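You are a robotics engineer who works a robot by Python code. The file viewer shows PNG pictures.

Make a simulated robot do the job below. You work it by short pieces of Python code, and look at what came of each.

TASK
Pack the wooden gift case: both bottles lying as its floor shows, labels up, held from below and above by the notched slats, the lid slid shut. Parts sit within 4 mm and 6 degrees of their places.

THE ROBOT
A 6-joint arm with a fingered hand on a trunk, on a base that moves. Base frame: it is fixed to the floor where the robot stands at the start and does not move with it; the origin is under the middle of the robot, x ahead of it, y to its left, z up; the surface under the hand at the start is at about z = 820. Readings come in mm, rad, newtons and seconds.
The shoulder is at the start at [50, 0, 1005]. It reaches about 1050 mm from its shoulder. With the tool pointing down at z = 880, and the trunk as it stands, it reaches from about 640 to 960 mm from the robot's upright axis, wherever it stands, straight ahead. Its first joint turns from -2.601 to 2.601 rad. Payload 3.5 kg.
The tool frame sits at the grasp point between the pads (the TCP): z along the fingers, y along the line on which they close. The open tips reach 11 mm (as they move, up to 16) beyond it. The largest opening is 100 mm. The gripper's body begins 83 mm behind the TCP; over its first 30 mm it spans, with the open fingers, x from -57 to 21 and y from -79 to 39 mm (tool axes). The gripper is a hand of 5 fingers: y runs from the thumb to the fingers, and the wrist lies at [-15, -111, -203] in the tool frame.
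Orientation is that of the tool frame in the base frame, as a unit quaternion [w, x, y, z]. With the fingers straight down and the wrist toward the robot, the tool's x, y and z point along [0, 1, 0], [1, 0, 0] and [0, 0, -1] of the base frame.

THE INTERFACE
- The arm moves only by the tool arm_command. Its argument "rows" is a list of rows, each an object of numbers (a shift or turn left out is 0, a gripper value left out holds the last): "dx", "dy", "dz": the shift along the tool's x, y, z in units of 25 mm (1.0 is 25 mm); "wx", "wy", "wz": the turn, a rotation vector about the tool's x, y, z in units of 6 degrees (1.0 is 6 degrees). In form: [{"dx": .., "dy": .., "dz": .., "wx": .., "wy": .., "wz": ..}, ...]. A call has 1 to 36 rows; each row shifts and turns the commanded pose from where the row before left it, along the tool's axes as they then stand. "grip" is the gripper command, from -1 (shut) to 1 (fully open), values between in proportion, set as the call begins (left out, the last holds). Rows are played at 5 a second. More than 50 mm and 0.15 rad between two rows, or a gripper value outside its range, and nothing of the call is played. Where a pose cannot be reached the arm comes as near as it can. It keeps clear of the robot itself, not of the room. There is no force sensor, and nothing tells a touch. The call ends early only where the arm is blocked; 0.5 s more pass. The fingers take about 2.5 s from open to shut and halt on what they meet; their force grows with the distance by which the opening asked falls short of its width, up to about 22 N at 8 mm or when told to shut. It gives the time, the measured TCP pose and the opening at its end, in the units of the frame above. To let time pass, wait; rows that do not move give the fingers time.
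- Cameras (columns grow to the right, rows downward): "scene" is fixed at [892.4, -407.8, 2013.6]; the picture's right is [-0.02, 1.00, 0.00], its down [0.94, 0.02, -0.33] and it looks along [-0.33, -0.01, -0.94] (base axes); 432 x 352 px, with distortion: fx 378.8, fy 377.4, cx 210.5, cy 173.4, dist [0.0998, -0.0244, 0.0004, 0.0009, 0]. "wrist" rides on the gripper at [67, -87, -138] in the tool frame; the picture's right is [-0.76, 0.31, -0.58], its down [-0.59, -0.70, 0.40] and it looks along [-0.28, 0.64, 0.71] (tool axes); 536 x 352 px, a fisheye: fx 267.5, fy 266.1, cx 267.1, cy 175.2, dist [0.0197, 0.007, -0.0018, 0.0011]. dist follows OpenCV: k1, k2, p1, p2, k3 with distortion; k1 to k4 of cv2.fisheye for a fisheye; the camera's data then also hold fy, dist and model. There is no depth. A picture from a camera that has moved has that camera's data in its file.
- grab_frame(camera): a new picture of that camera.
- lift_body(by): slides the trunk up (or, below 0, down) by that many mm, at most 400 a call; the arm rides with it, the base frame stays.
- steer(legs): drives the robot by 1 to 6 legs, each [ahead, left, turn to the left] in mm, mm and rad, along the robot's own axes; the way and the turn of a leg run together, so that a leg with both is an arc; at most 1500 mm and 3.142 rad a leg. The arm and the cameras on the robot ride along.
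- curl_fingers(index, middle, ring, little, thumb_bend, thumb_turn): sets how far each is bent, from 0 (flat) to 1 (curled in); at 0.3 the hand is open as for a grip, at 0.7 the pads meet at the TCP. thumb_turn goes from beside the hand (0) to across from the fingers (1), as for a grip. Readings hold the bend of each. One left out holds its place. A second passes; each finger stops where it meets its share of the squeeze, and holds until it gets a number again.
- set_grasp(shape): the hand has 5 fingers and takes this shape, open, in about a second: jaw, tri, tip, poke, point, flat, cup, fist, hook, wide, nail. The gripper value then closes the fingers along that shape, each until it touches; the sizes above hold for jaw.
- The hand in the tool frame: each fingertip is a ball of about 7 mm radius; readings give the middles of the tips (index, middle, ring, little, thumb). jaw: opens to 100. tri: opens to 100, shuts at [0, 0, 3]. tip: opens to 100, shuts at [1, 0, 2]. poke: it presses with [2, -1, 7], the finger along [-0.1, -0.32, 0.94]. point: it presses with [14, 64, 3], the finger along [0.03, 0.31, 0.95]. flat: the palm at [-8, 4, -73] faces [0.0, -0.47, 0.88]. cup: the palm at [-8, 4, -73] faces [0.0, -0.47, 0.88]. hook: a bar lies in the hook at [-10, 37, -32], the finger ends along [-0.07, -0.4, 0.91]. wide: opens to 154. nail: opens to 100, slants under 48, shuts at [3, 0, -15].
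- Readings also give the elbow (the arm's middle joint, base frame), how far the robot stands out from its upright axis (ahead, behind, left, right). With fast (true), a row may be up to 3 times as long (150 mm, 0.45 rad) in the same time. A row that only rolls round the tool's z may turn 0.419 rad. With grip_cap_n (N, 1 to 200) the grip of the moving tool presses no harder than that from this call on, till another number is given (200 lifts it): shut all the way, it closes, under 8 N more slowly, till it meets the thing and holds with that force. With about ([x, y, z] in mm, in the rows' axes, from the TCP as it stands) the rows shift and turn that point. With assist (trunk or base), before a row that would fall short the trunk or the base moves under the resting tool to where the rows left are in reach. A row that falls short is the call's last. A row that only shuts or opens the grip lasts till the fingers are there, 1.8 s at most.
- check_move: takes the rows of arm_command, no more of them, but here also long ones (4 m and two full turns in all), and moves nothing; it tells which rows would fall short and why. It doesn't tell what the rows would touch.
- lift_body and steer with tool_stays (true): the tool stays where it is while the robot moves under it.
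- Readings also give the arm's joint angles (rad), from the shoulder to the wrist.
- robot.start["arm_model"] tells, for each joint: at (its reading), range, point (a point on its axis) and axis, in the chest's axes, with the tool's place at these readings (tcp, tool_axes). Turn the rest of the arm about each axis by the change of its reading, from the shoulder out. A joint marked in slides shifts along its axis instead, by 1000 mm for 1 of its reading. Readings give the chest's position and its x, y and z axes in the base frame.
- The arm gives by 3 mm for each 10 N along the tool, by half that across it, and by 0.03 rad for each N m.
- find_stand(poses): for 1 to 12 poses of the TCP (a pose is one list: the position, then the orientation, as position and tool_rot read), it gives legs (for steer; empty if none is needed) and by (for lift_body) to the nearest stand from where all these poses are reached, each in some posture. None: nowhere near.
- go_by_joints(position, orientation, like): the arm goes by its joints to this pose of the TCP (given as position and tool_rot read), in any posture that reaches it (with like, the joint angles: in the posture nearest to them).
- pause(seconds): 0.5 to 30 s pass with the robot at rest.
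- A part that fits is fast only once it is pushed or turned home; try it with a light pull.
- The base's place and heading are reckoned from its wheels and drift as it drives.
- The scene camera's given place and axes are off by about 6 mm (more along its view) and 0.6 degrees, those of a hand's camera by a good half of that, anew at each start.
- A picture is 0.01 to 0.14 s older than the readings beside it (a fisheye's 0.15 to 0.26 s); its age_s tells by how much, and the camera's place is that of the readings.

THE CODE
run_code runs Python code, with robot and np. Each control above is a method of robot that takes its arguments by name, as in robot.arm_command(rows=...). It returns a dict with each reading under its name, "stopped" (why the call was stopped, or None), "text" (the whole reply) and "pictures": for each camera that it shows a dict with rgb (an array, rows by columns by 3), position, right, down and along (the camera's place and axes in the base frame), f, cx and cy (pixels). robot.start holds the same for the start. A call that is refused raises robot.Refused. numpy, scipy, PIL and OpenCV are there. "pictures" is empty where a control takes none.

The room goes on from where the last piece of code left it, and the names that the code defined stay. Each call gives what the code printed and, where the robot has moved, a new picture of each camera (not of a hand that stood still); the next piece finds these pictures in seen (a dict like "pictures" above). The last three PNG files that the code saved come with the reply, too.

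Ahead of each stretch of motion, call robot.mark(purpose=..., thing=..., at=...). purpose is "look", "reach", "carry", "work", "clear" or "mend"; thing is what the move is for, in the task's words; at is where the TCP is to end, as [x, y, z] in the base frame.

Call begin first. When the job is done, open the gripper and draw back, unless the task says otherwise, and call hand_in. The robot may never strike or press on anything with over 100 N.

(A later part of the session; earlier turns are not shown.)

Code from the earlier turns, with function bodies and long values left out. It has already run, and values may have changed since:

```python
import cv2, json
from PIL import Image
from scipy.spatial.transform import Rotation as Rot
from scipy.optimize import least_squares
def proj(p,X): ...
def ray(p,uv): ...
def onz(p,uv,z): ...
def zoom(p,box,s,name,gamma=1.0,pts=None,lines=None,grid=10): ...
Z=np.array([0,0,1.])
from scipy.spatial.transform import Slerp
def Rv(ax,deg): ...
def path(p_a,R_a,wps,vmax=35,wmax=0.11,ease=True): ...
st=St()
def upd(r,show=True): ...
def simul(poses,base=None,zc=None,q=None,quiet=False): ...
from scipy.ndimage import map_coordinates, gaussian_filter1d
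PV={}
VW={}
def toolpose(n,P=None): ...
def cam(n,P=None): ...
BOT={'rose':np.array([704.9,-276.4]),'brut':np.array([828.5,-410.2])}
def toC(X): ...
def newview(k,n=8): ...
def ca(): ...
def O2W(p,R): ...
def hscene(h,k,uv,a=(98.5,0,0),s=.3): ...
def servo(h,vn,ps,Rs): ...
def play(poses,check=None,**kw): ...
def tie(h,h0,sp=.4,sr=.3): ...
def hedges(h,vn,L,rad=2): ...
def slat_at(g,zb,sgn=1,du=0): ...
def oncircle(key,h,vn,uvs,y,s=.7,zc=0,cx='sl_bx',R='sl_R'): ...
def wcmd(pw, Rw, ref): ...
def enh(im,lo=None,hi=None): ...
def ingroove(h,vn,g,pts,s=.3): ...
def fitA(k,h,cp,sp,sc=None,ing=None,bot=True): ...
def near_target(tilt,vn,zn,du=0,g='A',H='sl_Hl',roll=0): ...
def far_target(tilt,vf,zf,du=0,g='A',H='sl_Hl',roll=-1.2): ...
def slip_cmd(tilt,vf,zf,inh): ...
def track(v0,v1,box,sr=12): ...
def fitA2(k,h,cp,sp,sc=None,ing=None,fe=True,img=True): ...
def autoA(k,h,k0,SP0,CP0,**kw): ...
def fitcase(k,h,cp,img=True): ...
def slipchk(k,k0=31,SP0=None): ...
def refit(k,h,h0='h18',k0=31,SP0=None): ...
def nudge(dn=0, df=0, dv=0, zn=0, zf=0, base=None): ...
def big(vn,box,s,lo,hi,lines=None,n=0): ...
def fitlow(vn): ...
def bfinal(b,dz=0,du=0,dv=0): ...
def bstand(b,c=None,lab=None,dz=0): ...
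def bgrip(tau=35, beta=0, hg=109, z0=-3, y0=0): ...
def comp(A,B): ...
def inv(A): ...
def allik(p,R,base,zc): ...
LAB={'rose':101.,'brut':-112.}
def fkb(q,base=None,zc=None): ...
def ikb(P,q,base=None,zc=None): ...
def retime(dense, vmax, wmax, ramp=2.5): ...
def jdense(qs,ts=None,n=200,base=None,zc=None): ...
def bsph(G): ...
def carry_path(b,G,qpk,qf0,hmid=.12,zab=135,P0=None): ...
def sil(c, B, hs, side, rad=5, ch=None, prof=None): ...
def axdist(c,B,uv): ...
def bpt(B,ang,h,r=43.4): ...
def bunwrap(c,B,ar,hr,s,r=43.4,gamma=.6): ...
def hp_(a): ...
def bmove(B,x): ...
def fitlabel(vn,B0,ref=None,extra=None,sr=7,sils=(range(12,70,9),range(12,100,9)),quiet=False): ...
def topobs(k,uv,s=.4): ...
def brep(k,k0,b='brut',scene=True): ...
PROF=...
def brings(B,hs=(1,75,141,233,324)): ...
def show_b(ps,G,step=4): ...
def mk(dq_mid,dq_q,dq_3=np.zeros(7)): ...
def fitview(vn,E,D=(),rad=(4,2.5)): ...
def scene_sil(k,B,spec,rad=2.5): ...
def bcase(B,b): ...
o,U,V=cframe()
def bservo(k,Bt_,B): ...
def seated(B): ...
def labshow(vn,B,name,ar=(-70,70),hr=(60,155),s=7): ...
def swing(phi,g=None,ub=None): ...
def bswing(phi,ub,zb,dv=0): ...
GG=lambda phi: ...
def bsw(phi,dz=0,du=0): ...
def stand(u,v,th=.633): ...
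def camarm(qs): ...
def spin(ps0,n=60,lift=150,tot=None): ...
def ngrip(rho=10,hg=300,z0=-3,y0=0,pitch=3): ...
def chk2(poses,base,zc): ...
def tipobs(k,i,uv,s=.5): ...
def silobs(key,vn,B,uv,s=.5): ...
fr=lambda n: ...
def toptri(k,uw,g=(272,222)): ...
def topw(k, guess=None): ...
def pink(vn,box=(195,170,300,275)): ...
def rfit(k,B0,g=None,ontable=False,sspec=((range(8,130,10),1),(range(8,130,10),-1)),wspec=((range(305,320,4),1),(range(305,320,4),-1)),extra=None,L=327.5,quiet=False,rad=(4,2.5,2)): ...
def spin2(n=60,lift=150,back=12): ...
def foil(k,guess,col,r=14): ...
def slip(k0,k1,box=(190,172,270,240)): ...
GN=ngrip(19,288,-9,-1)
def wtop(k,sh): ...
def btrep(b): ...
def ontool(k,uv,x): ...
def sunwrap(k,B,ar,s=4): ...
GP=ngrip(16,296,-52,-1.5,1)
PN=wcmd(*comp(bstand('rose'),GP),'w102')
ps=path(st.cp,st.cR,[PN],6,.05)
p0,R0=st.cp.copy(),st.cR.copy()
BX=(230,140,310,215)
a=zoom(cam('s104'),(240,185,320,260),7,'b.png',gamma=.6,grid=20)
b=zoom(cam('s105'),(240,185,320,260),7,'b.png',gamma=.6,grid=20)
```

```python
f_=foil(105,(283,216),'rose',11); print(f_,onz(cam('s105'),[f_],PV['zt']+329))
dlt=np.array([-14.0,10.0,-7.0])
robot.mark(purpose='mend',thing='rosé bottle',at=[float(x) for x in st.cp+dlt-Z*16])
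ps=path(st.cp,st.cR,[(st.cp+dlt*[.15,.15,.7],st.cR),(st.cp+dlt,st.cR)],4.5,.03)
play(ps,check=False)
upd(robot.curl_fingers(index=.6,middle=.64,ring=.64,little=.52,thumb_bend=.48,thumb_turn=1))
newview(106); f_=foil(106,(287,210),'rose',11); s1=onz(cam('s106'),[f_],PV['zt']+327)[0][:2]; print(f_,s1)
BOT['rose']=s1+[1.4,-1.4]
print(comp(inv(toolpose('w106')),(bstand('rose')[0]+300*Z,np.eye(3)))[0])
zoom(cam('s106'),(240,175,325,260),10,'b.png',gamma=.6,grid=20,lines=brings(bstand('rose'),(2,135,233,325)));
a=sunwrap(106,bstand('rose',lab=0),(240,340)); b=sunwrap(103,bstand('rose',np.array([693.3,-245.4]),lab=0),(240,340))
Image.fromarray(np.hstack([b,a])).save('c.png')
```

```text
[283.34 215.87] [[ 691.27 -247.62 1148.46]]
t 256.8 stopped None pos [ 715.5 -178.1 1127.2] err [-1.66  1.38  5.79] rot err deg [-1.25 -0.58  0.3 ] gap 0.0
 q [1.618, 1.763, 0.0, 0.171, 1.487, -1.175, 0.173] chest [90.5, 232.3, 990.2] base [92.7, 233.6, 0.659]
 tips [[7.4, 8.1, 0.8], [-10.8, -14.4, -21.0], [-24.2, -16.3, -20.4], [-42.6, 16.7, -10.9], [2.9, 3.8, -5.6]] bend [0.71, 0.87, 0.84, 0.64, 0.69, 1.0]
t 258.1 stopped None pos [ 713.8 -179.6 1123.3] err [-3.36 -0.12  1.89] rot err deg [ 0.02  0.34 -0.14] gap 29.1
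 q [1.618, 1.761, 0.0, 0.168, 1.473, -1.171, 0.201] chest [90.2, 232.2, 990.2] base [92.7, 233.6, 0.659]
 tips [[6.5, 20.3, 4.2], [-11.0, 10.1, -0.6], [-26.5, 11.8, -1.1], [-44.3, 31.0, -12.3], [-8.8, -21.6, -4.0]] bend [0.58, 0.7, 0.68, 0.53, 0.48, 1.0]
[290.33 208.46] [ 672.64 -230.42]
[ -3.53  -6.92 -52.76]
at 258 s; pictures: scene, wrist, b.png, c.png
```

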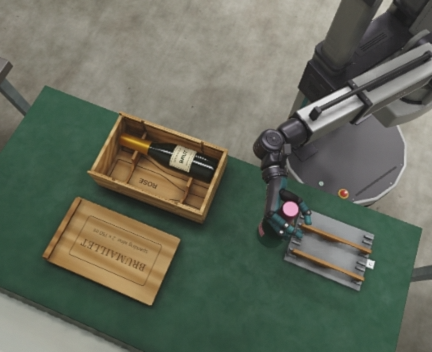

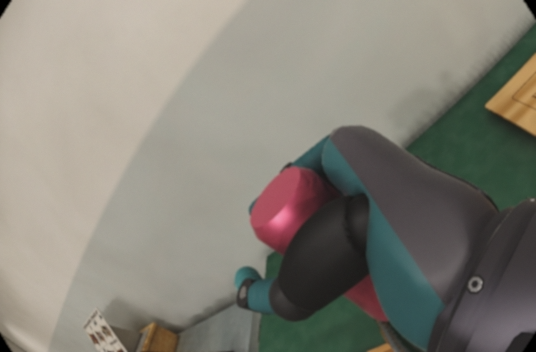

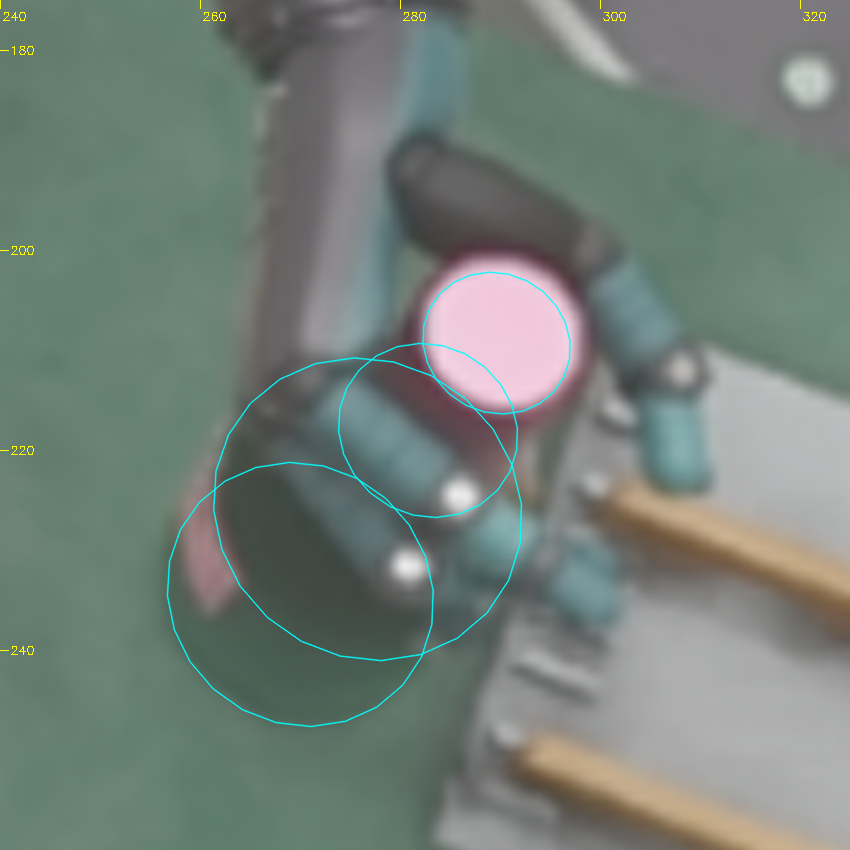

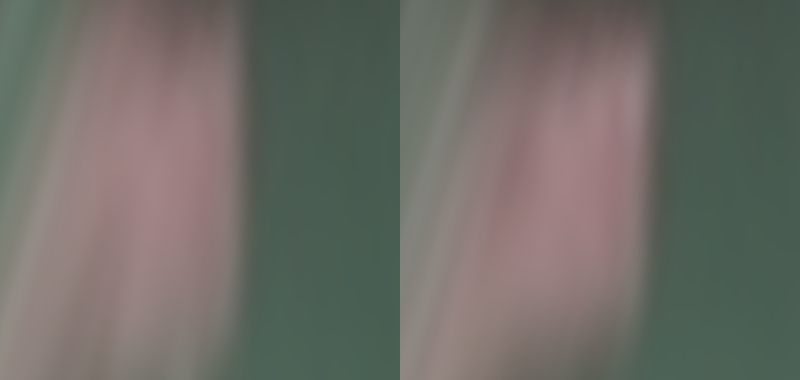

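```python
newview(107)
a=zoom(cam('s90'),(255,200,385,295),5,'b.png',gamma=.7,grid=20); b=zoom(cam('s107'),(255,200,385,295),5,'b.png',gamma=.7,grid=20)
Image.fromarray(np.hstack([a,b])).save('b.png')
print(track('s90','s107',(320,235,380,292)) if False else '')
def shift2(v0,v1,box):
    x0,y0,x1,y1=box; a=VW[v0]['rgb'][y0:y1,x0:x1].astype(np.float32).mean(2); b=VW[v1]['rgb'][y0-4:y1+4,x0-4:x1+4].astype(np.float32).mean(2)
    a=cv2.resize(a,None,fx=10,fy=10,interpolation=cv2.INTER_CUBIC); b=cv2.resize(b,None,fx=10,fy=10,interpolation=cv2.INTER_CUBIC)
    _,m,_,l=cv2.minMaxLoc(cv2.matchTemplate(b,a,cv2.TM_CCOEFF_NORMED)); return np.array(l)/10-4,round(m,3)
print(shift2('s90','s107',(286,246,320,275)),shift2('s90','s107',(345,240,380,292)))
for z in (0,20,40): print(z,onz(cam('s90'),[(288.5,231),(285,228),(284,233)],PV['zt']+z))
print(foil(107,(290,208),'rose',11))
zoom(cam('w0'),(0,0,536,352),2,'a.png',grid=40);
```

```text
(array([0., 0.]), 0.995) (array([0., 0.]), 0.999)
0 [[ 661.59 -173.34  819.46]
 [ 652.41 -183.82  819.46]
 [ 668.36 -187.62  819.46]]
20 [[ 665.51 -177.24  839.46]
 [ 656.49 -187.54  839.46]
 [ 672.16 -191.28  839.46]]
40 [[ 669.43 -181.13  859.46]
 [ 660.56 -191.26  859.46]
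 [ 675.97 -194.94  859.46]]
[290.33 208.44]
at 258 s; pictures: b.png, a.png
```

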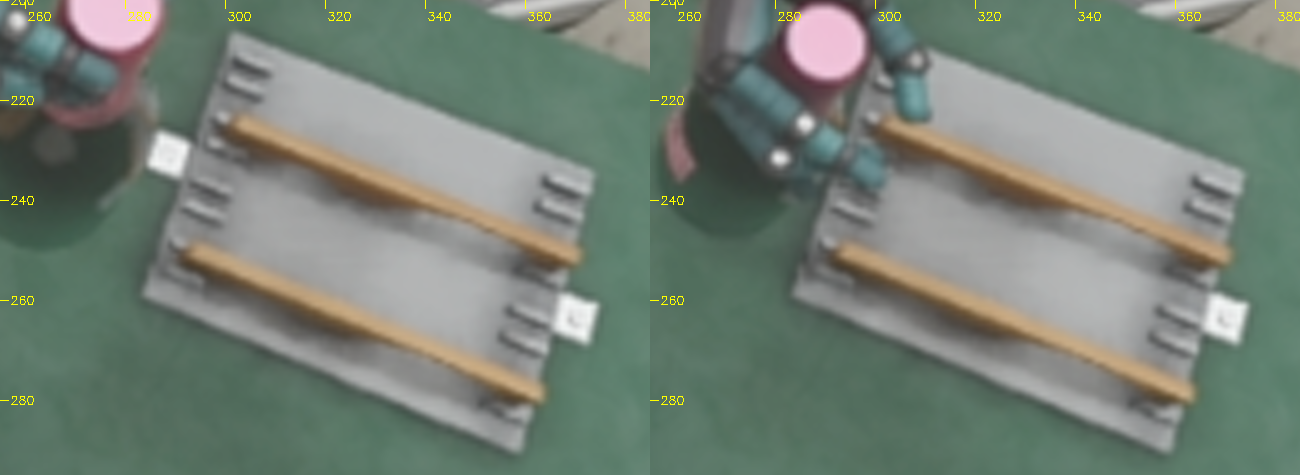

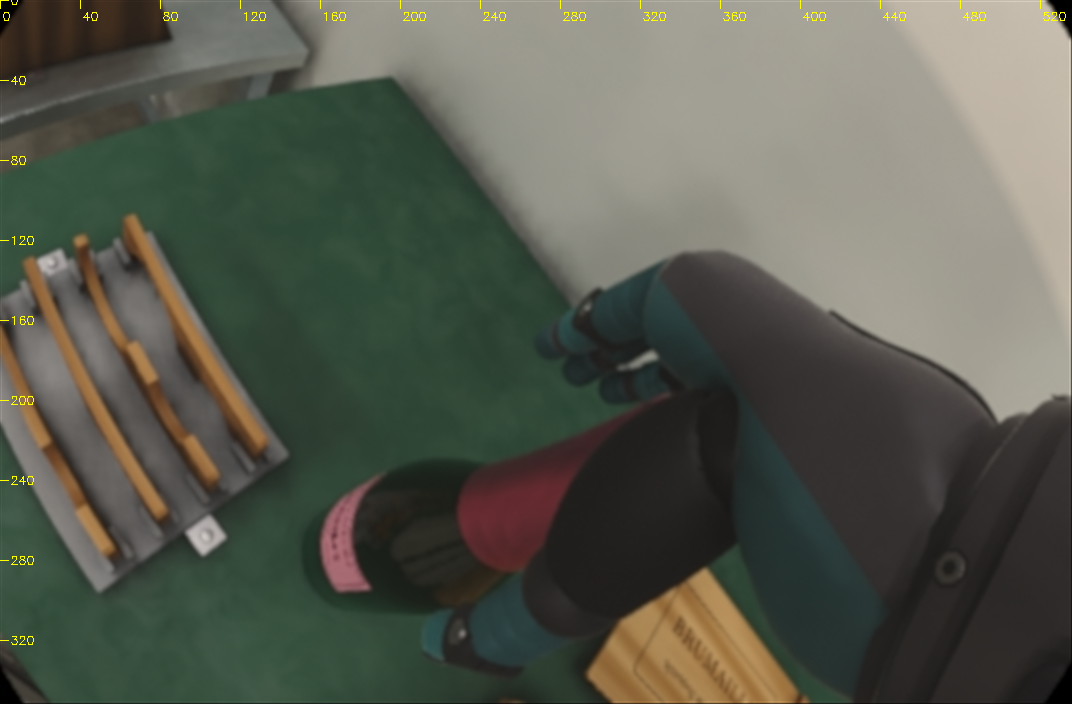

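```python
LAB['rose']=245.
tp,tR=toolpose('w106'); pw=tp-Z*14-tR[:,1]*2.0
PN=wcmd(pw,tR,'w106')
ps=path(st.cp,st.cR,[PN],5,.03); play(ps,check=False)
upd(robot.curl_fingers(index=.95,middle=.95,ring=.95,little=.95,thumb_bend=.48,thumb_turn=1))
upd(robot.pause(seconds=1.0))
newview(108); print(foil(108,(290,208),'rose',11))
zoom(cam('s108'),(240,175,325,260),10,'b.png',gamma=.6,grid=20);
zoom(cam('w108'),(190,100,440,352),3.5,'a.png',0.7,grid=20);
```

```text
t 259.6 stopped None pos [ 714.7 -176.5 1108.6] err [-0.96  1.66  1.2 ] rot err deg [-0.06  0.31 -0.07] gap 23.6
 q [1.616, 1.74, 0.0, 0.164, 1.484, -1.168, 0.178] chest [90.2, 232.2, 990.2] base [92.7, 233.6, 0.659]
 tips [[5.5, 19.5, 3.5], [-10.9, 14.7, 4.5], [-27.6, 14.1, 1.0], [-43.7, 28.4, -11.7], [0.1, -17.7, -4.4]] bend [0.59, 0.64, 0.65, 0.55, 0.47, 1.0]
t 260.8 stopped None pos [ 714.5 -177.8 1109.3] err [-1.16  0.36  1.9 ] rot err deg [-0.18 -0.01  0.04] gap 24.7
 q [1.616, 1.738, 0.0, 0.164, 1.489, -1.168, 0.171] chest [90.4, 232.1, 990.2] base [92.7, 233.6, 0.659]
 tips [[5.8, -0.4, -1.8], [-9.7, -17.3, -16.4], [-24.3, -18.7, -17.5], [-44.5, 19.7, -10.8], [1.6, -38.9, 2.2]] bend [0.75, 0.85, 0.84, 0.61, 0.44, 0.99]
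t 261.8 stopped None pos [ 714.6 -177.6 1109.4] err [-1.06  0.56  2.  ] rot err deg [-0.04 -0.12  0.11] gap 16.1
 q [1.616, 1.737, 0.0, 0.164, 1.492, -1.166, 0.169] chest [90.4, 232.2, 990.2] base [92.7, 233.6, 0.659]
 tips [[4.6, -9.7, -8.8], [-10.4, -19.1, -25.4], [-23.4, -18.8, -20.5], [-45.0, 18.9, -10.3], [-0.3, -37.6, 2.4]] bend [0.8, 0.89, 0.85, 0.61, 0.44, 1.0]
[290.37 207.87]
at 262 s; pictures: scene, wrist, b.png, a.png
```

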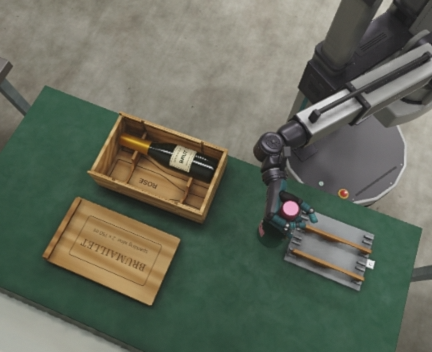

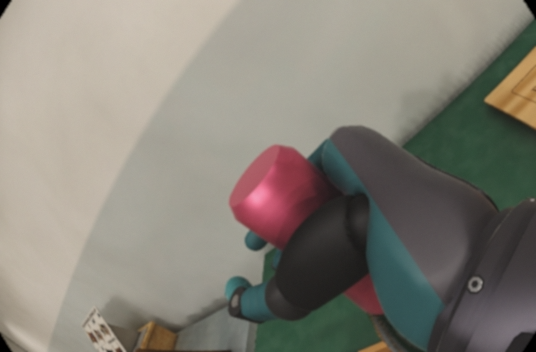

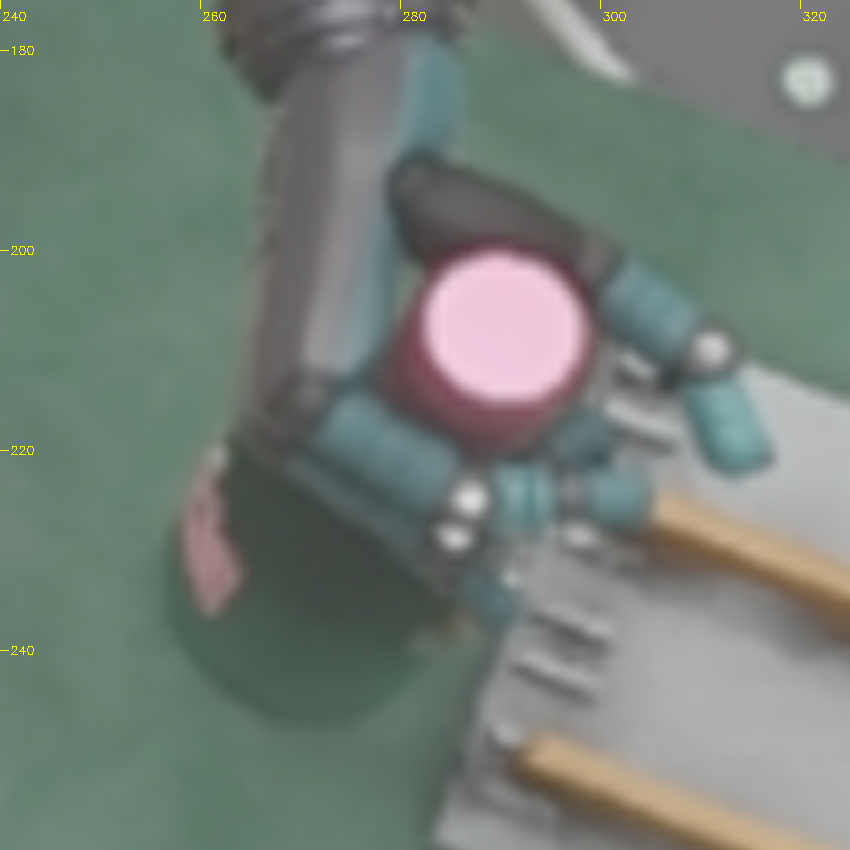

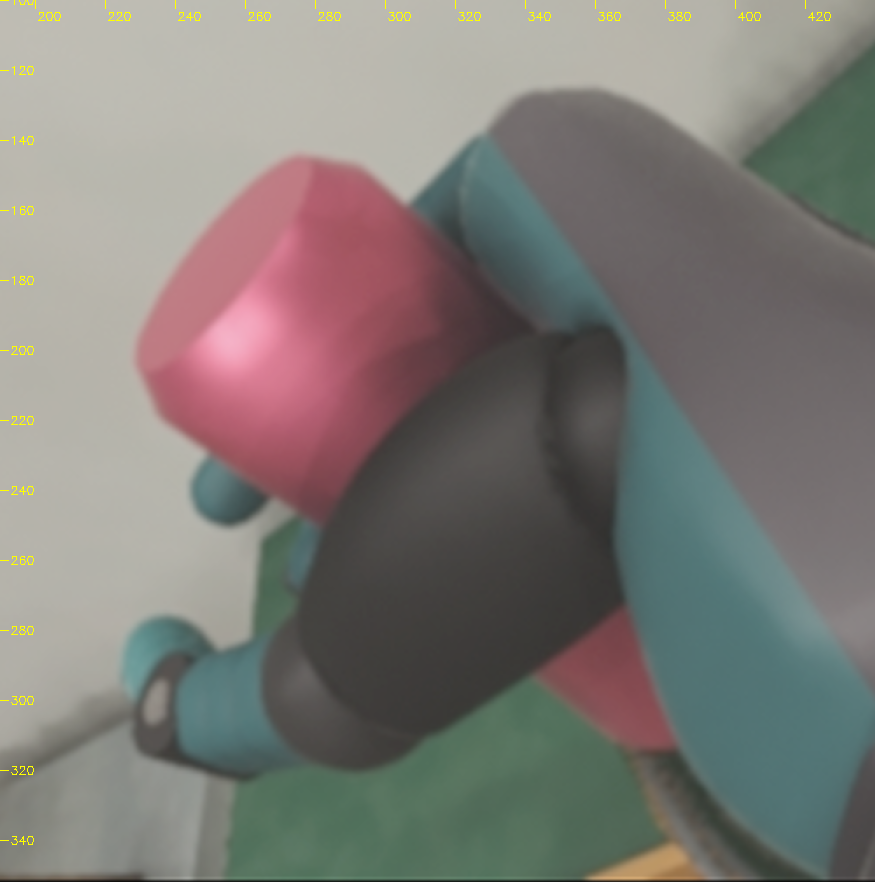

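```python
robot.mark(purpose='carry',thing='rosé bottle',at=[float(x) for x in comp(bfinal('rose'),GN)[0]])
p0,R0=st.cp.copy(),st.cR.copy(); nk=np.array([-5,-4,-52.]); pk=p0+R0@nk
def tl(phi,dz): R=R0@Rv([0,1,0],-phi); return (pk+Z*dz-R@nk,R)
d=[tl(f,np.interp(f,[0,3,8,18],[0,5,11,16])) for f in np.linspace(0,18,37)]
ps=retime(d,10,.028); print(len(ps)); simul(ps)
play(ps)
BX=(222,135,302,210)
newview(109); slip(108,109,BX)
a=zoom(cam('w108'),(200,110,440,352),2.6,'a.png',grid=20); b=zoom(cam('w109'),(200,110,440,352),2.6,'a.png',grid=20)
Image.fromarray(np.hstack([a,b])).save('a.png')
a=zoom(cam('s108'),(225,165,325,255),5.6,'b.png',gamma=.6,grid=20); b=zoom(cam('s109'),(225,165,325,255),5.6,'b.png',gamma=.6,grid=20)
Image.fromarray(np.hstack([a,b])).save('b.png')
```

```text
14
n 14 min margins [0.95 0.58 9.   0.62 1.37 0.78 2.82] min|q6| 1.17 end q [ 1.61  1.83  0.    0.18  1.19 -1.23  0.18] max step [0.   0.01 0.   0.   0.03 0.01 0.  ]
t 265.0 stopped None pos [ 715.  -178.3 1106.3] err [ 0.09  0.82 -0.81] rot err deg [ 1.26 -1.73  0.16] gap 20.5
 q [1.611, 1.82, 0.0, 0.173, 1.225, -1.218, 0.171] chest [91.9, 231.6, 989.5] base [92.7, 233.6, 0.659]
 tips [[3.6, -17.4, -27.4], [-8.9, -19.3, -26.0], [-24.2, -16.2, -16.4], [-44.7, 17.9, -11.4], [-0.3, -37.6, 2.4]] bend [0.91, 0.9, 0.83, 0.62, 0.44, 1.0]
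neck shift px 108 109 [20.   2.4] 0.877
at 265 s; pictures: scene, wrist, a.png, b.png
```

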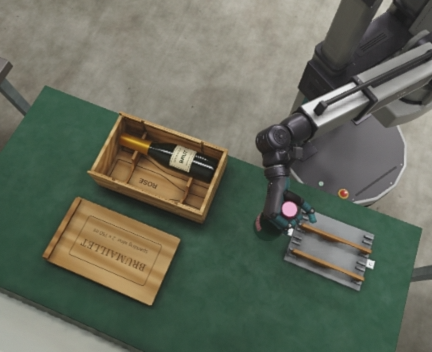

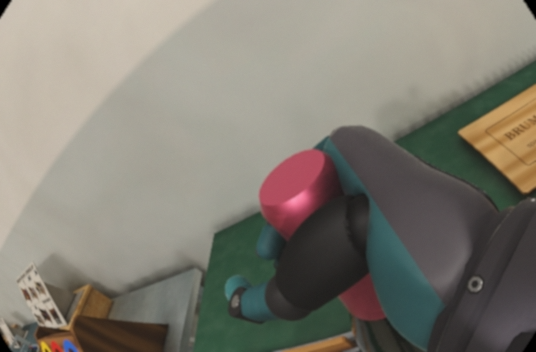

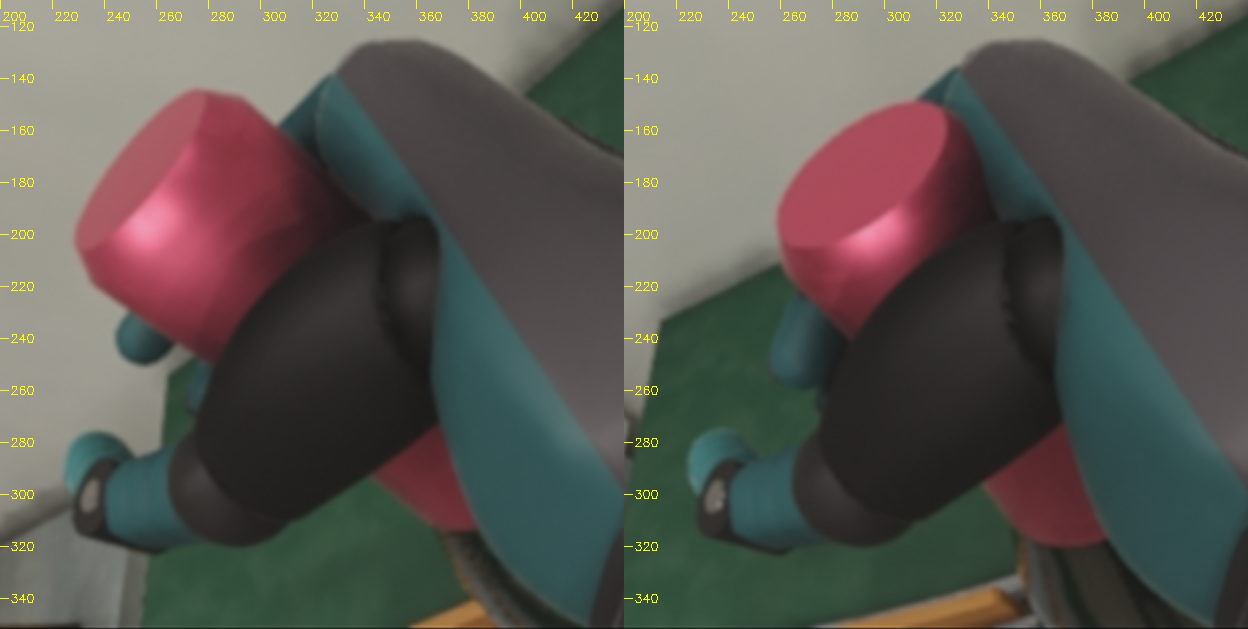

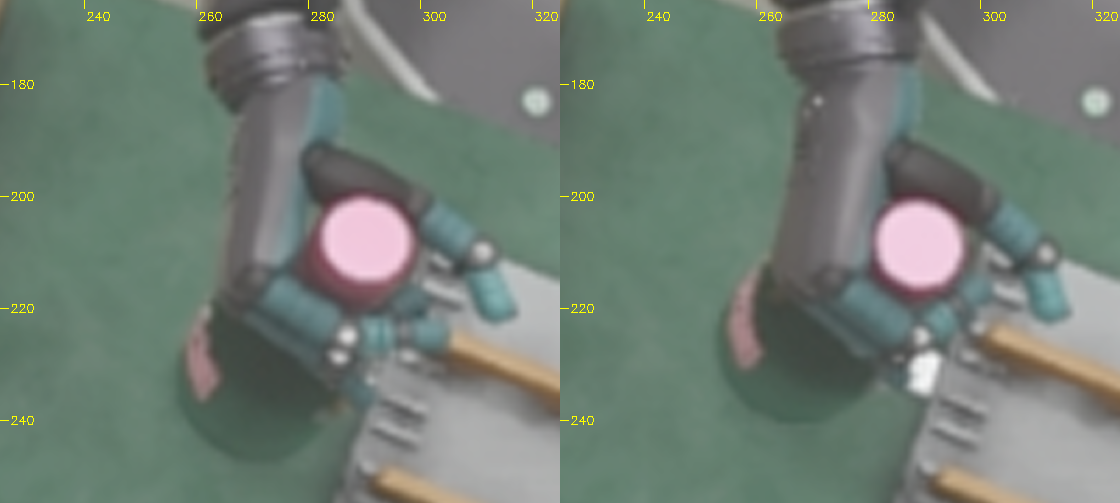

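```python
def toptri(k,uw,g):
    us=foil(k,g,'rose',11)
    cs,cw=cam('s%d'%k),cam('w%d'%k); d1,d2=ray(cs,us[None])[0],ray(cw,np.array([uw]))[0]
    A=np.c_[d1,-d2]; t=np.linalg.lstsq(A,cw['position']-cs['position'],rcond=None)[0]; X1=cs['position']+t[0]*d1; X2=cw['position']+t[1]*d2
    tp,tR=toolpose('w%d'%k); print(k,X1,X2,'tool',(X2-tp)@tR, 'h',round(X2[2]-PV['zt'],1)); return X2
toptri(108,(253.5,174.5),(290,208)); toptri(109,(291.5,177),(289,209))
p0,R0=st.cp.copy(),st.cR.copy()
play([(p0+Z*d,R0) for d in (2,5,8,11,12)],check=False)
BX=(250,138,330,213)
newview(110); slip(109,110,BX)
a=zoom(cam('w109'),(200,110,440,352),2.6,'a.png',grid=20); b=zoom(cam('w110'),(200,110,440,352),2.6,'a.png',grid=20)
Image.fromarray(np.hstack([a,b])).save('a.png')
a=zoom(cam('s109'),(225,165,325,255),5.6,'b.png',gamma=.6,grid=20); b=zoom(cam('s110'),(225,165,325,255),5.6,'b.png',gamma=.6,grid=20)
Image.fromarray(np.hstack([a,b])).save('b.png')
```

```text
108 [ 671.76 -230.66 1148.46] [ 671.72 -229.99 1148.6 ] tool [ 40.03  -8.54 -54.82] h 329.1
109 [ 674.36 -233.9  1150.6 ] [ 674.53 -232.95 1150.75] tool [ 27.26  -4.96 -64.6 ] h 331.3
t 266.6 stopped None pos [ 713.4 -178.9 1121. ] err [-1.51  0.22  1.89] rot err deg [ 0.27 -0.39  0.01] gap 25.8
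 q [1.611, 1.85, 0.0, 0.18, 1.189, -1.234, 0.197] chest [92.0, 231.4, 989.5] base [92.7, 233.6, 0.659]
 tips [[5.3, -18.7, -33.3], [-10.1, -18.9, -26.6], [-24.4, -16.9, -17.7], [-44.7, 17.9, -11.4], [2.3, -39.3, 0.7]] bend [0.94, 0.9, 0.84, 0.62, 0.43, 1.0]
neck shift px 109 110 [ 5.6 10.5] 0.869
at 267 s; pictures: scene, wrist, a.png, b.png
```

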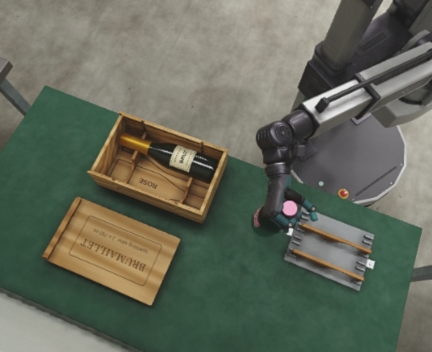

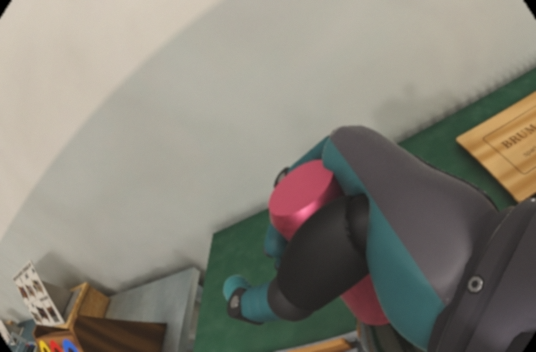

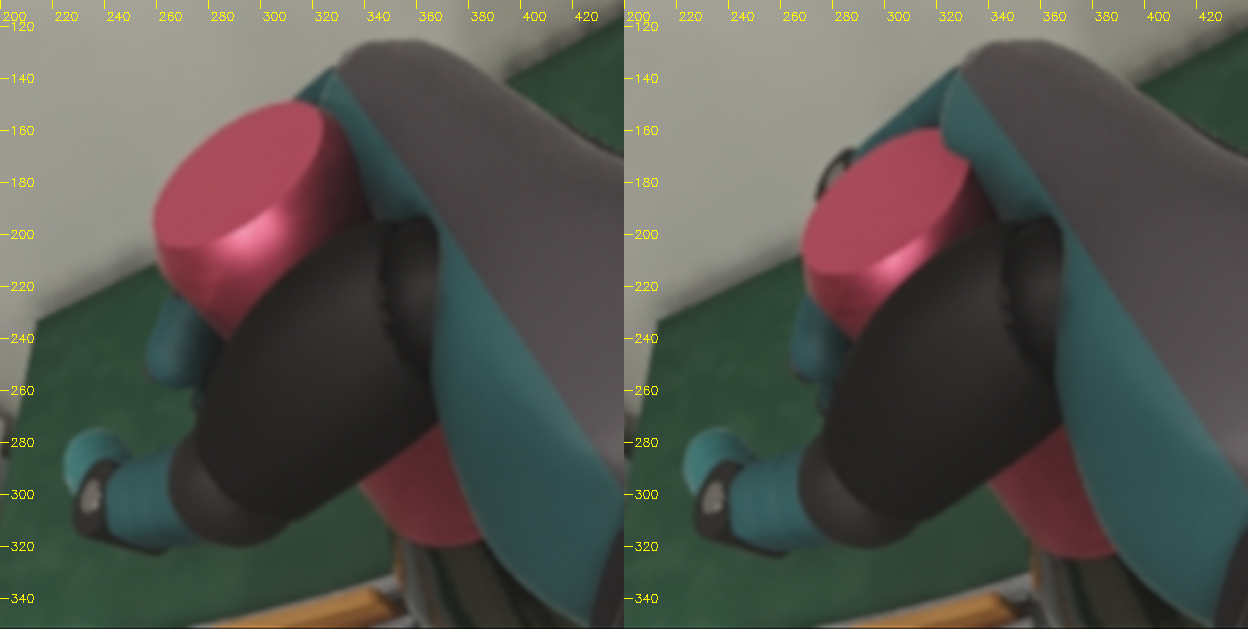

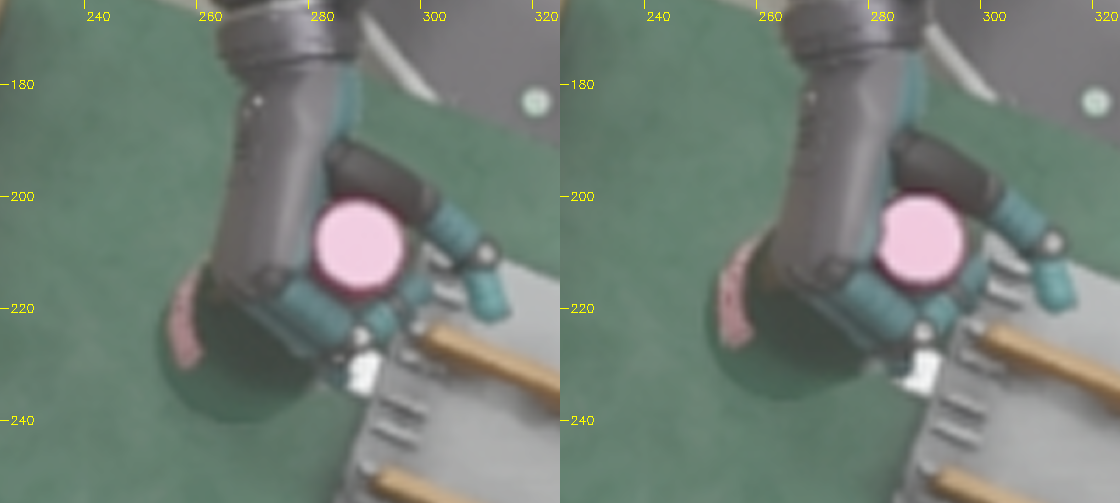

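```python
toptri(110,(300.5,187.5),(289,208))
play([(st.cp+Z*12,st.cR)],check=False)
BX=(258,148,338,223)
newview(111); slip(110,111,BX)
a=zoom(cam('w110'),(200,110,440,352),2.6,'a.png',grid=20); b=zoom(cam('w111'),(200,110,440,352),2.6,'a.png',grid=20)
Image.fromarray(np.hstack([a,b])).save('a.png')
a=zoom(cam('s110'),(225,165,325,255),5.6,'b.png',gamma=.6,grid=20); b=zoom(cam('s111'),(225,165,325,255),5.6,'b.png',gamma=.6,grid=20)
Image.fromarray(np.hstack([a,b])).save('b.png')
```

```text
110 [ 673.8  -234.54 1158.21] [ 674.03 -233.42 1158.37] tool [ 20.32  -4.95 -63.  ] h 338.9
t 267.3 stopped None pos [ 714.4 -178.4 1130.9] err [-0.51  0.72 -0.21] rot err deg [-0.01 -0.15  0.08] gap 26.7
 q [1.609, 1.868, 0.0, 0.182, 1.176, -1.241, 0.215] chest [91.9, 231.4, 989.4] base [92.7, 233.6, 0.659]
 tips [[3.4, -17.8, -34.2], [-10.1, -18.9, -26.6], [-24.4, -16.9, -17.7], [-44.7, 17.9, -11.4], [10.1, -40.2, 1.2]] bend [0.94, 0.9, 0.84, 0.62, 0.44, 1.0]
neck shift px 110 111 [0.2 0.5] 0.996
at 267 s; pictures: scene, wrist, a.png, b.png
```

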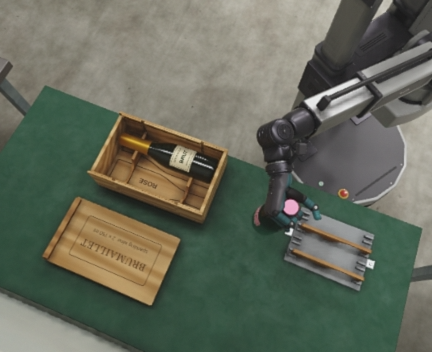

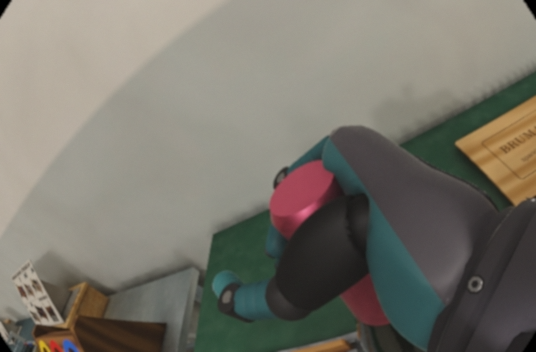

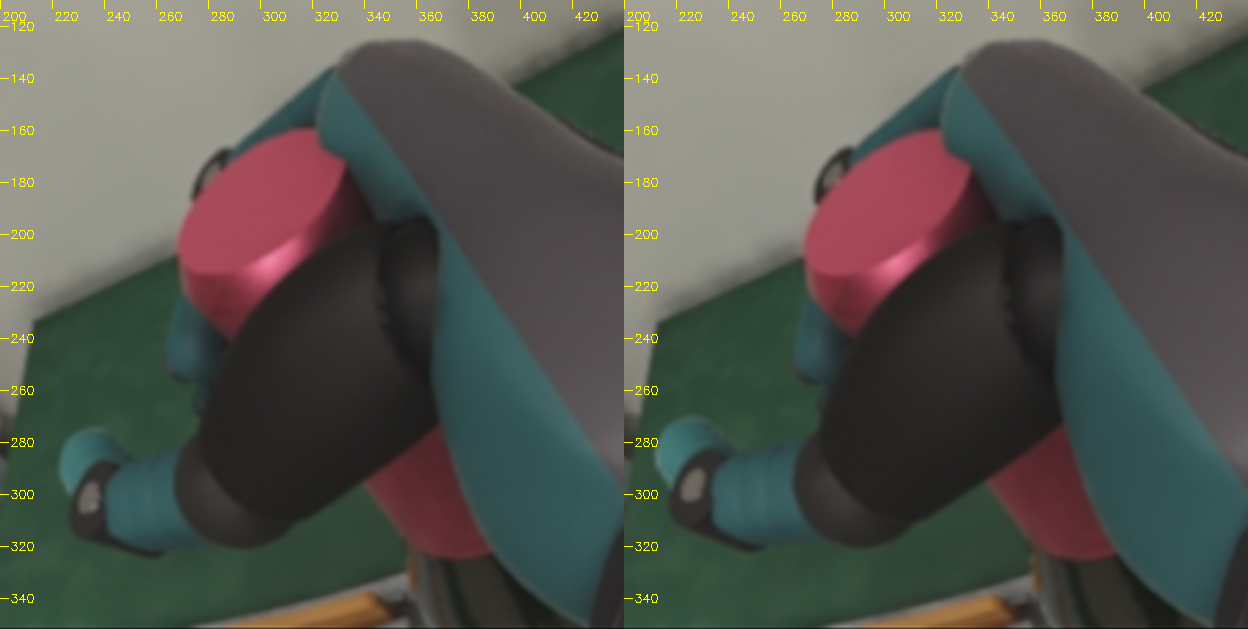

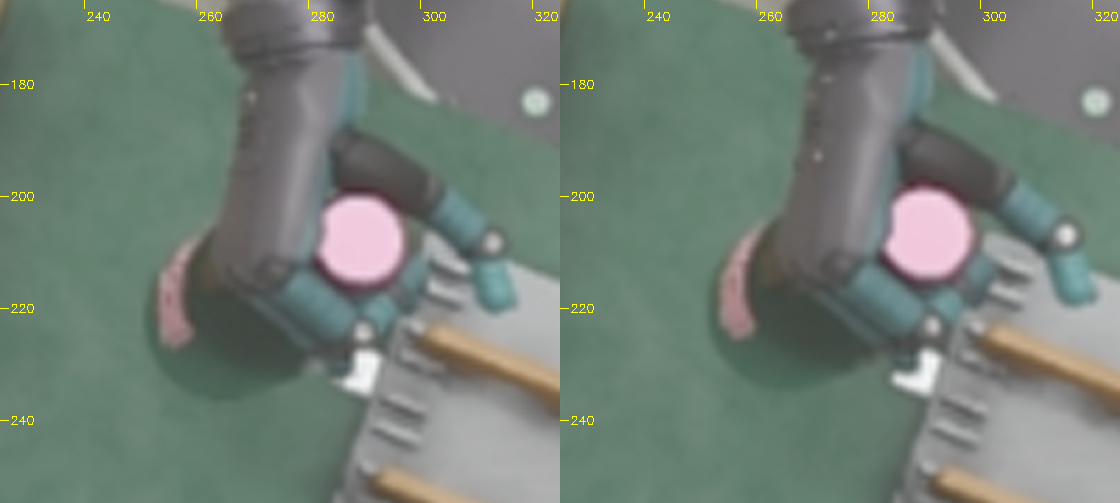

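```python
def ringpts(c,B,h,r,angs,rad):
    im=c['rgb'].astype(float); out=[]; cen=proj(c,B[0]+h*B[1][:,2])[0]
    for a in angs:
        q=proj(c,np.array([bpt(B,a+d,h,r) for d in (-5,0,5)])); t=q[2]-q[0]; n=np.array([-t[1],t[0]])/np.linalg.norm(t)
        off=np.arange(-rad-2,rad+2.01,.125); pp=q[:,None,:]+off[None,:,None]*n
        pr=np.stack([map_coordinates(im[...,k],[pp[...,1],pp[...,0]],order=1).mean(0) for k in range(3)],1)
        m=np.linalg.norm(gaussian_filter1d(pr,5,axis=0,order=1,mode='nearest'),axis=1); m[np.abs(off)>rad]=0; i=m.argmax()
        if abs(off[i])<rad-.2: out.append(q[1]+off[i]*n)
    return np.array(out)
def ringres(c,B,h,r,uv):
    d=ray(c,uv); a=B[1][:,2]; o=B[0]+h*a; t=((o-c['position'])@a)/(d@a); X=c['position']+t[:,None]*d
    return np.linalg.norm(X-o,axis=1)-r
def rfit2(k,B0,uw,ring=(-60,61,12),sspec=(),ontable=False,rad=(4,2.5,1.8),L=329,g=None):
    cs,cw=cam('s%d'%k),cam('w%d'%k); B=B0
    uvf=foil(k,proj(cs,B[0]+L*B[1][:,2])[0],'rose',11) if g is None else np.array(g)
    for rr in rad:
        v=cs['position']-B[0]; v=B[1].T@v; a0=np.degrees(np.arctan2(v[1],v[0]))
        RP=ringpts(cs,B,4,42.6,a0+np.arange(*ring),rr); S=[sil(cs,B,hs,sd,rad=rr) for hs,sd in sspec]
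        def f(x):
            Bx=bmove(B,np.r_[x[:5],0]); T=Bx[0]+L*Bx[1][:,2]; r=[ringres(cs,Bx,4,42.6,RP)/1.,(proj(cs,T)[0]-uvf)/.3]
            if uw is not None: r.append((proj(cw,T)[0]-uw)/1.5)
            for uv in S:
                if len(uv): h,d=axdist(cs,Bx,uv); r.append((np.abs(d)-np.interp(h,*PROF.T))/1.2)
            if ontable: r.append([(Bx[0][2]-PV['zt']-40*np.hypot(*Bx[1][:2,2]))/.3])
            r.append(x/30); return np.concatenate(r)
        res=least_squares(f,np.zeros(5),loss='soft_l1'); B=bmove(B,np.r_[res.x,0])
    a=B[1][:,2]; print(k,len(RP),[len(s) for s in S],'rms',np.sqrt(np.mean(res.fun**2)).round(2),'base',B[0],'case',toC(B[0]),'lean u,v',np.degrees([a@U,a@V]).round(1))
    return B
def bfrom(base,top,lab):
    a=np.array(top,float)-base; a/=np.linalg.norm(a); l=np.radians(lab); n=np.array([np.cos(l),np.sin(l),0]); n-=a*(n@a); n/=np.linalg.norm(n); return np.array(base,float),np.c_[n,np.cross(a,n),a]
rfit2(107,bstand('rose'),None,ontable=True)
T=toptri(111,(300.7,188),(290,207))
B111=rfit2(111,bfrom(np.array([643,-255,T[2]-326]),T,245),(300.7,188),g=foil(111,(290,207),'rose',11)-[.25,0])
Bt=comp(inv(toolpose('w111')),B111); btrep(Bt)
zoom(cam('s111'),(235,170,320,255),10,'b.png',gamma=.6,grid=20,lines=brings(B111,(4,135))+[[bpt(B111,a,h) for a in np.linspace(-57.3,57.3,12)] for h in (75,141)]);
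im=bunwrap(cam('s111'),B111,(-40,90),(50,165),5,gamma=.6); x=int((57.3+40)*5); cv2.line(im,(x,0),(x,im.shape[0]),(0,255,255),1); Image.fromarray(im).save('c.png')
```

```text
107 9 [] rms 0.36 base [ 673.23 -232.14  819.61] case [391.4   67.06   0.16] lean u,v [ 0.2 -0.1]
111 [ 674.35 -234.18 1169.79] [ 674.6  -232.99 1169.96] tool [ 20.23  -5.25 -63.14] h 350.5
111 10 [] rms 1.63 base [ 639.08 -244.86  842.76] case [368.1   39.04  23.31] lean u,v [3.9 5.2]
base in tool [-300.15  -25.23   10.5 ] axis [ 0.97  0.06 -0.23] neck at x=0 [  0.    -6.06 -59.1 ] hg 308.7065224708268 label [-0.23  0.31 -0.92]
at 267 s; pictures: b.png, c.png
```

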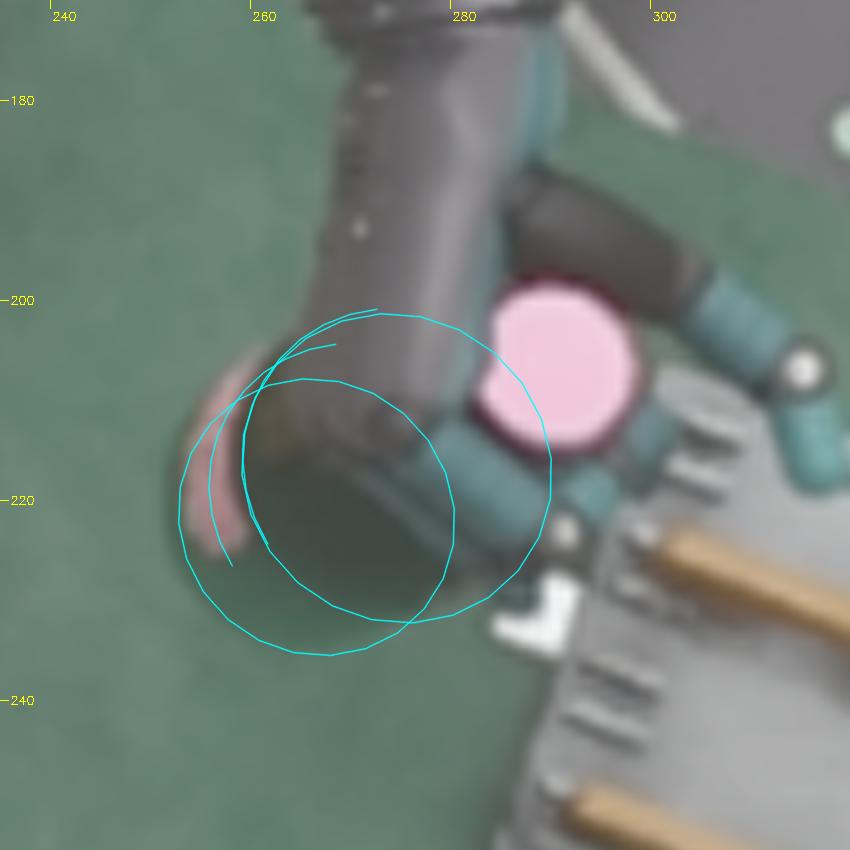

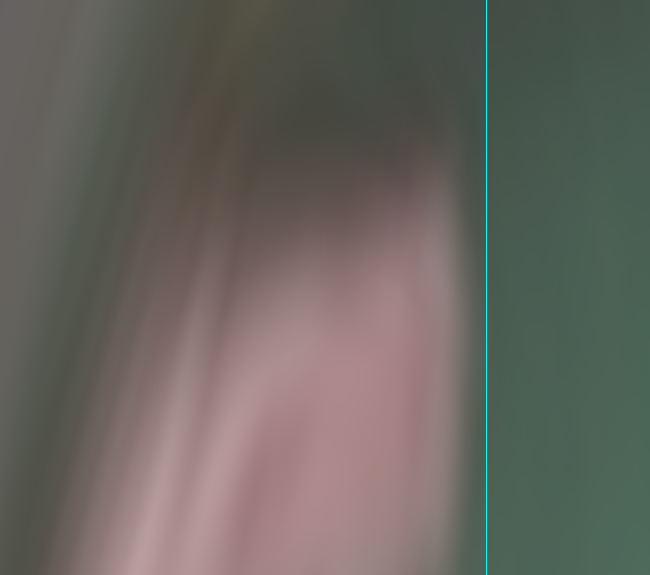

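```python
B111=rfit2(111,bfrom(np.array([637,-251,T[2]-326]),T,245),(300.7,188),ring=(-60,85,12),rad=(2.5,2,1.5),g=foil(111,(290,207),'rose',11)-[.25,0])
Bt=comp(inv(toolpose('w111')),B111); btrep(Bt)
def lean(top,phi,psi=0,roll=0,hh=300):
    f=np.radians(phi); a=U*np.sin(f)+Z*np.cos(f)+V*np.radians(psi); a/=np.linalg.norm(a); n=-U*np.cos(f)+Z*np.sin(f); n-=a*(n@a); n/=np.linalg.norm(n)
    R=Rv(a,roll)@np.c_[n,np.cross(a,n),a]; return np.array(top)-hh*a,R
nk=B111[0]+300*B111[1][:,2]
Bw=lean(nk-Z*7-U*8,14,1.5,-1)
PN=wcmd(*comp(Bw,inv(Bt)),'w111'); print(PN[0]-st.cp,np.degrees(Rot.from_matrix(PN[1]@st.cR.T).as_rotvec()))
def about(P0,P1,pt,n=30):
    sl=Slerp([0,1],Rot.from_matrix([P0[1],P1[1]])); a,b=P0[0]+P0[1]@pt,P1[0]+P1[1]@pt
    return [(a+(b-a)*s-R@pt,R) for s,R in zip(np.linspace(0,1,n),sl(np.linspace(0,1,n)).as_matrix())]
NK=Bt[0]+300*Bt[1][:,2]
ps=retime(about((st.cp,st.cR),PN,NK),10,.025); simul(ps)
play(ps)
newview(112); slip(111,112,BX)
a=zoom(cam('w111'),(200,110,440,352),2.6,'a.png',grid=20); b=zoom(cam('w112'),(200,110,440,352),2.6,'a.png',grid=20)
Image.fromarray(np.hstack([a,b])).save('a.png')
zoom(cam('s112'),(225,170,320,255),9,'b.png',gamma=.6,grid=20,lines=brings(comp(toolpose('w112'),Bt),(4,135)));
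```

```text
111 10 [] rms 0.97 base [ 637.36 -250.17  843.15] case [362.51  39.18  23.69] lean u,v [4.8 5.2]
base in tool [-301.42  -22.87    5.58] axis [ 0.98  0.05 -0.21] neck at x=0 [  0.    -5.91 -59.43] hg 308.8128633328676 label [-0.22  0.31 -0.92]
[ -5.7   -6.41 -13.4 ] [-9.36 -0.08  4.76]
n 10 min margins [0.94 0.54 9.   0.54 1.68 0.71 2.8 ] min|q6| 1.24 end q [ 1.62  1.86  0.    0.2   1.17 -1.3   0.03] max step [0.   0.   0.   0.   0.   0.01 0.02]
t 269.9 stopped None pos [ 709.5 -185.7 1119.4] err [ 0.28 -0.17  1.69] rot err deg [ 0.23  0.11 -0.15] gap 26.8
 q [1.621, 1.864, 0.0, 0.195, 1.164, -1.295, 0.037] chest [92.0, 231.4, 989.5] base [92.7, 233.6, 0.659]
 tips [[4.0, -17.9, -34.0], [-10.1, -18.9, -26.6], [-24.4, -16.9, -17.7], [-44.6, 17.2, -10.8], [9.1, -40.2, 0.8]] bend [0.94, 0.9, 0.84, 0.63, 0.43, 1.0]
neck shift px 111 112 [0.8 1.4] 0.984
at 270 s; pictures: scene, wrist, a.png, b.png
```

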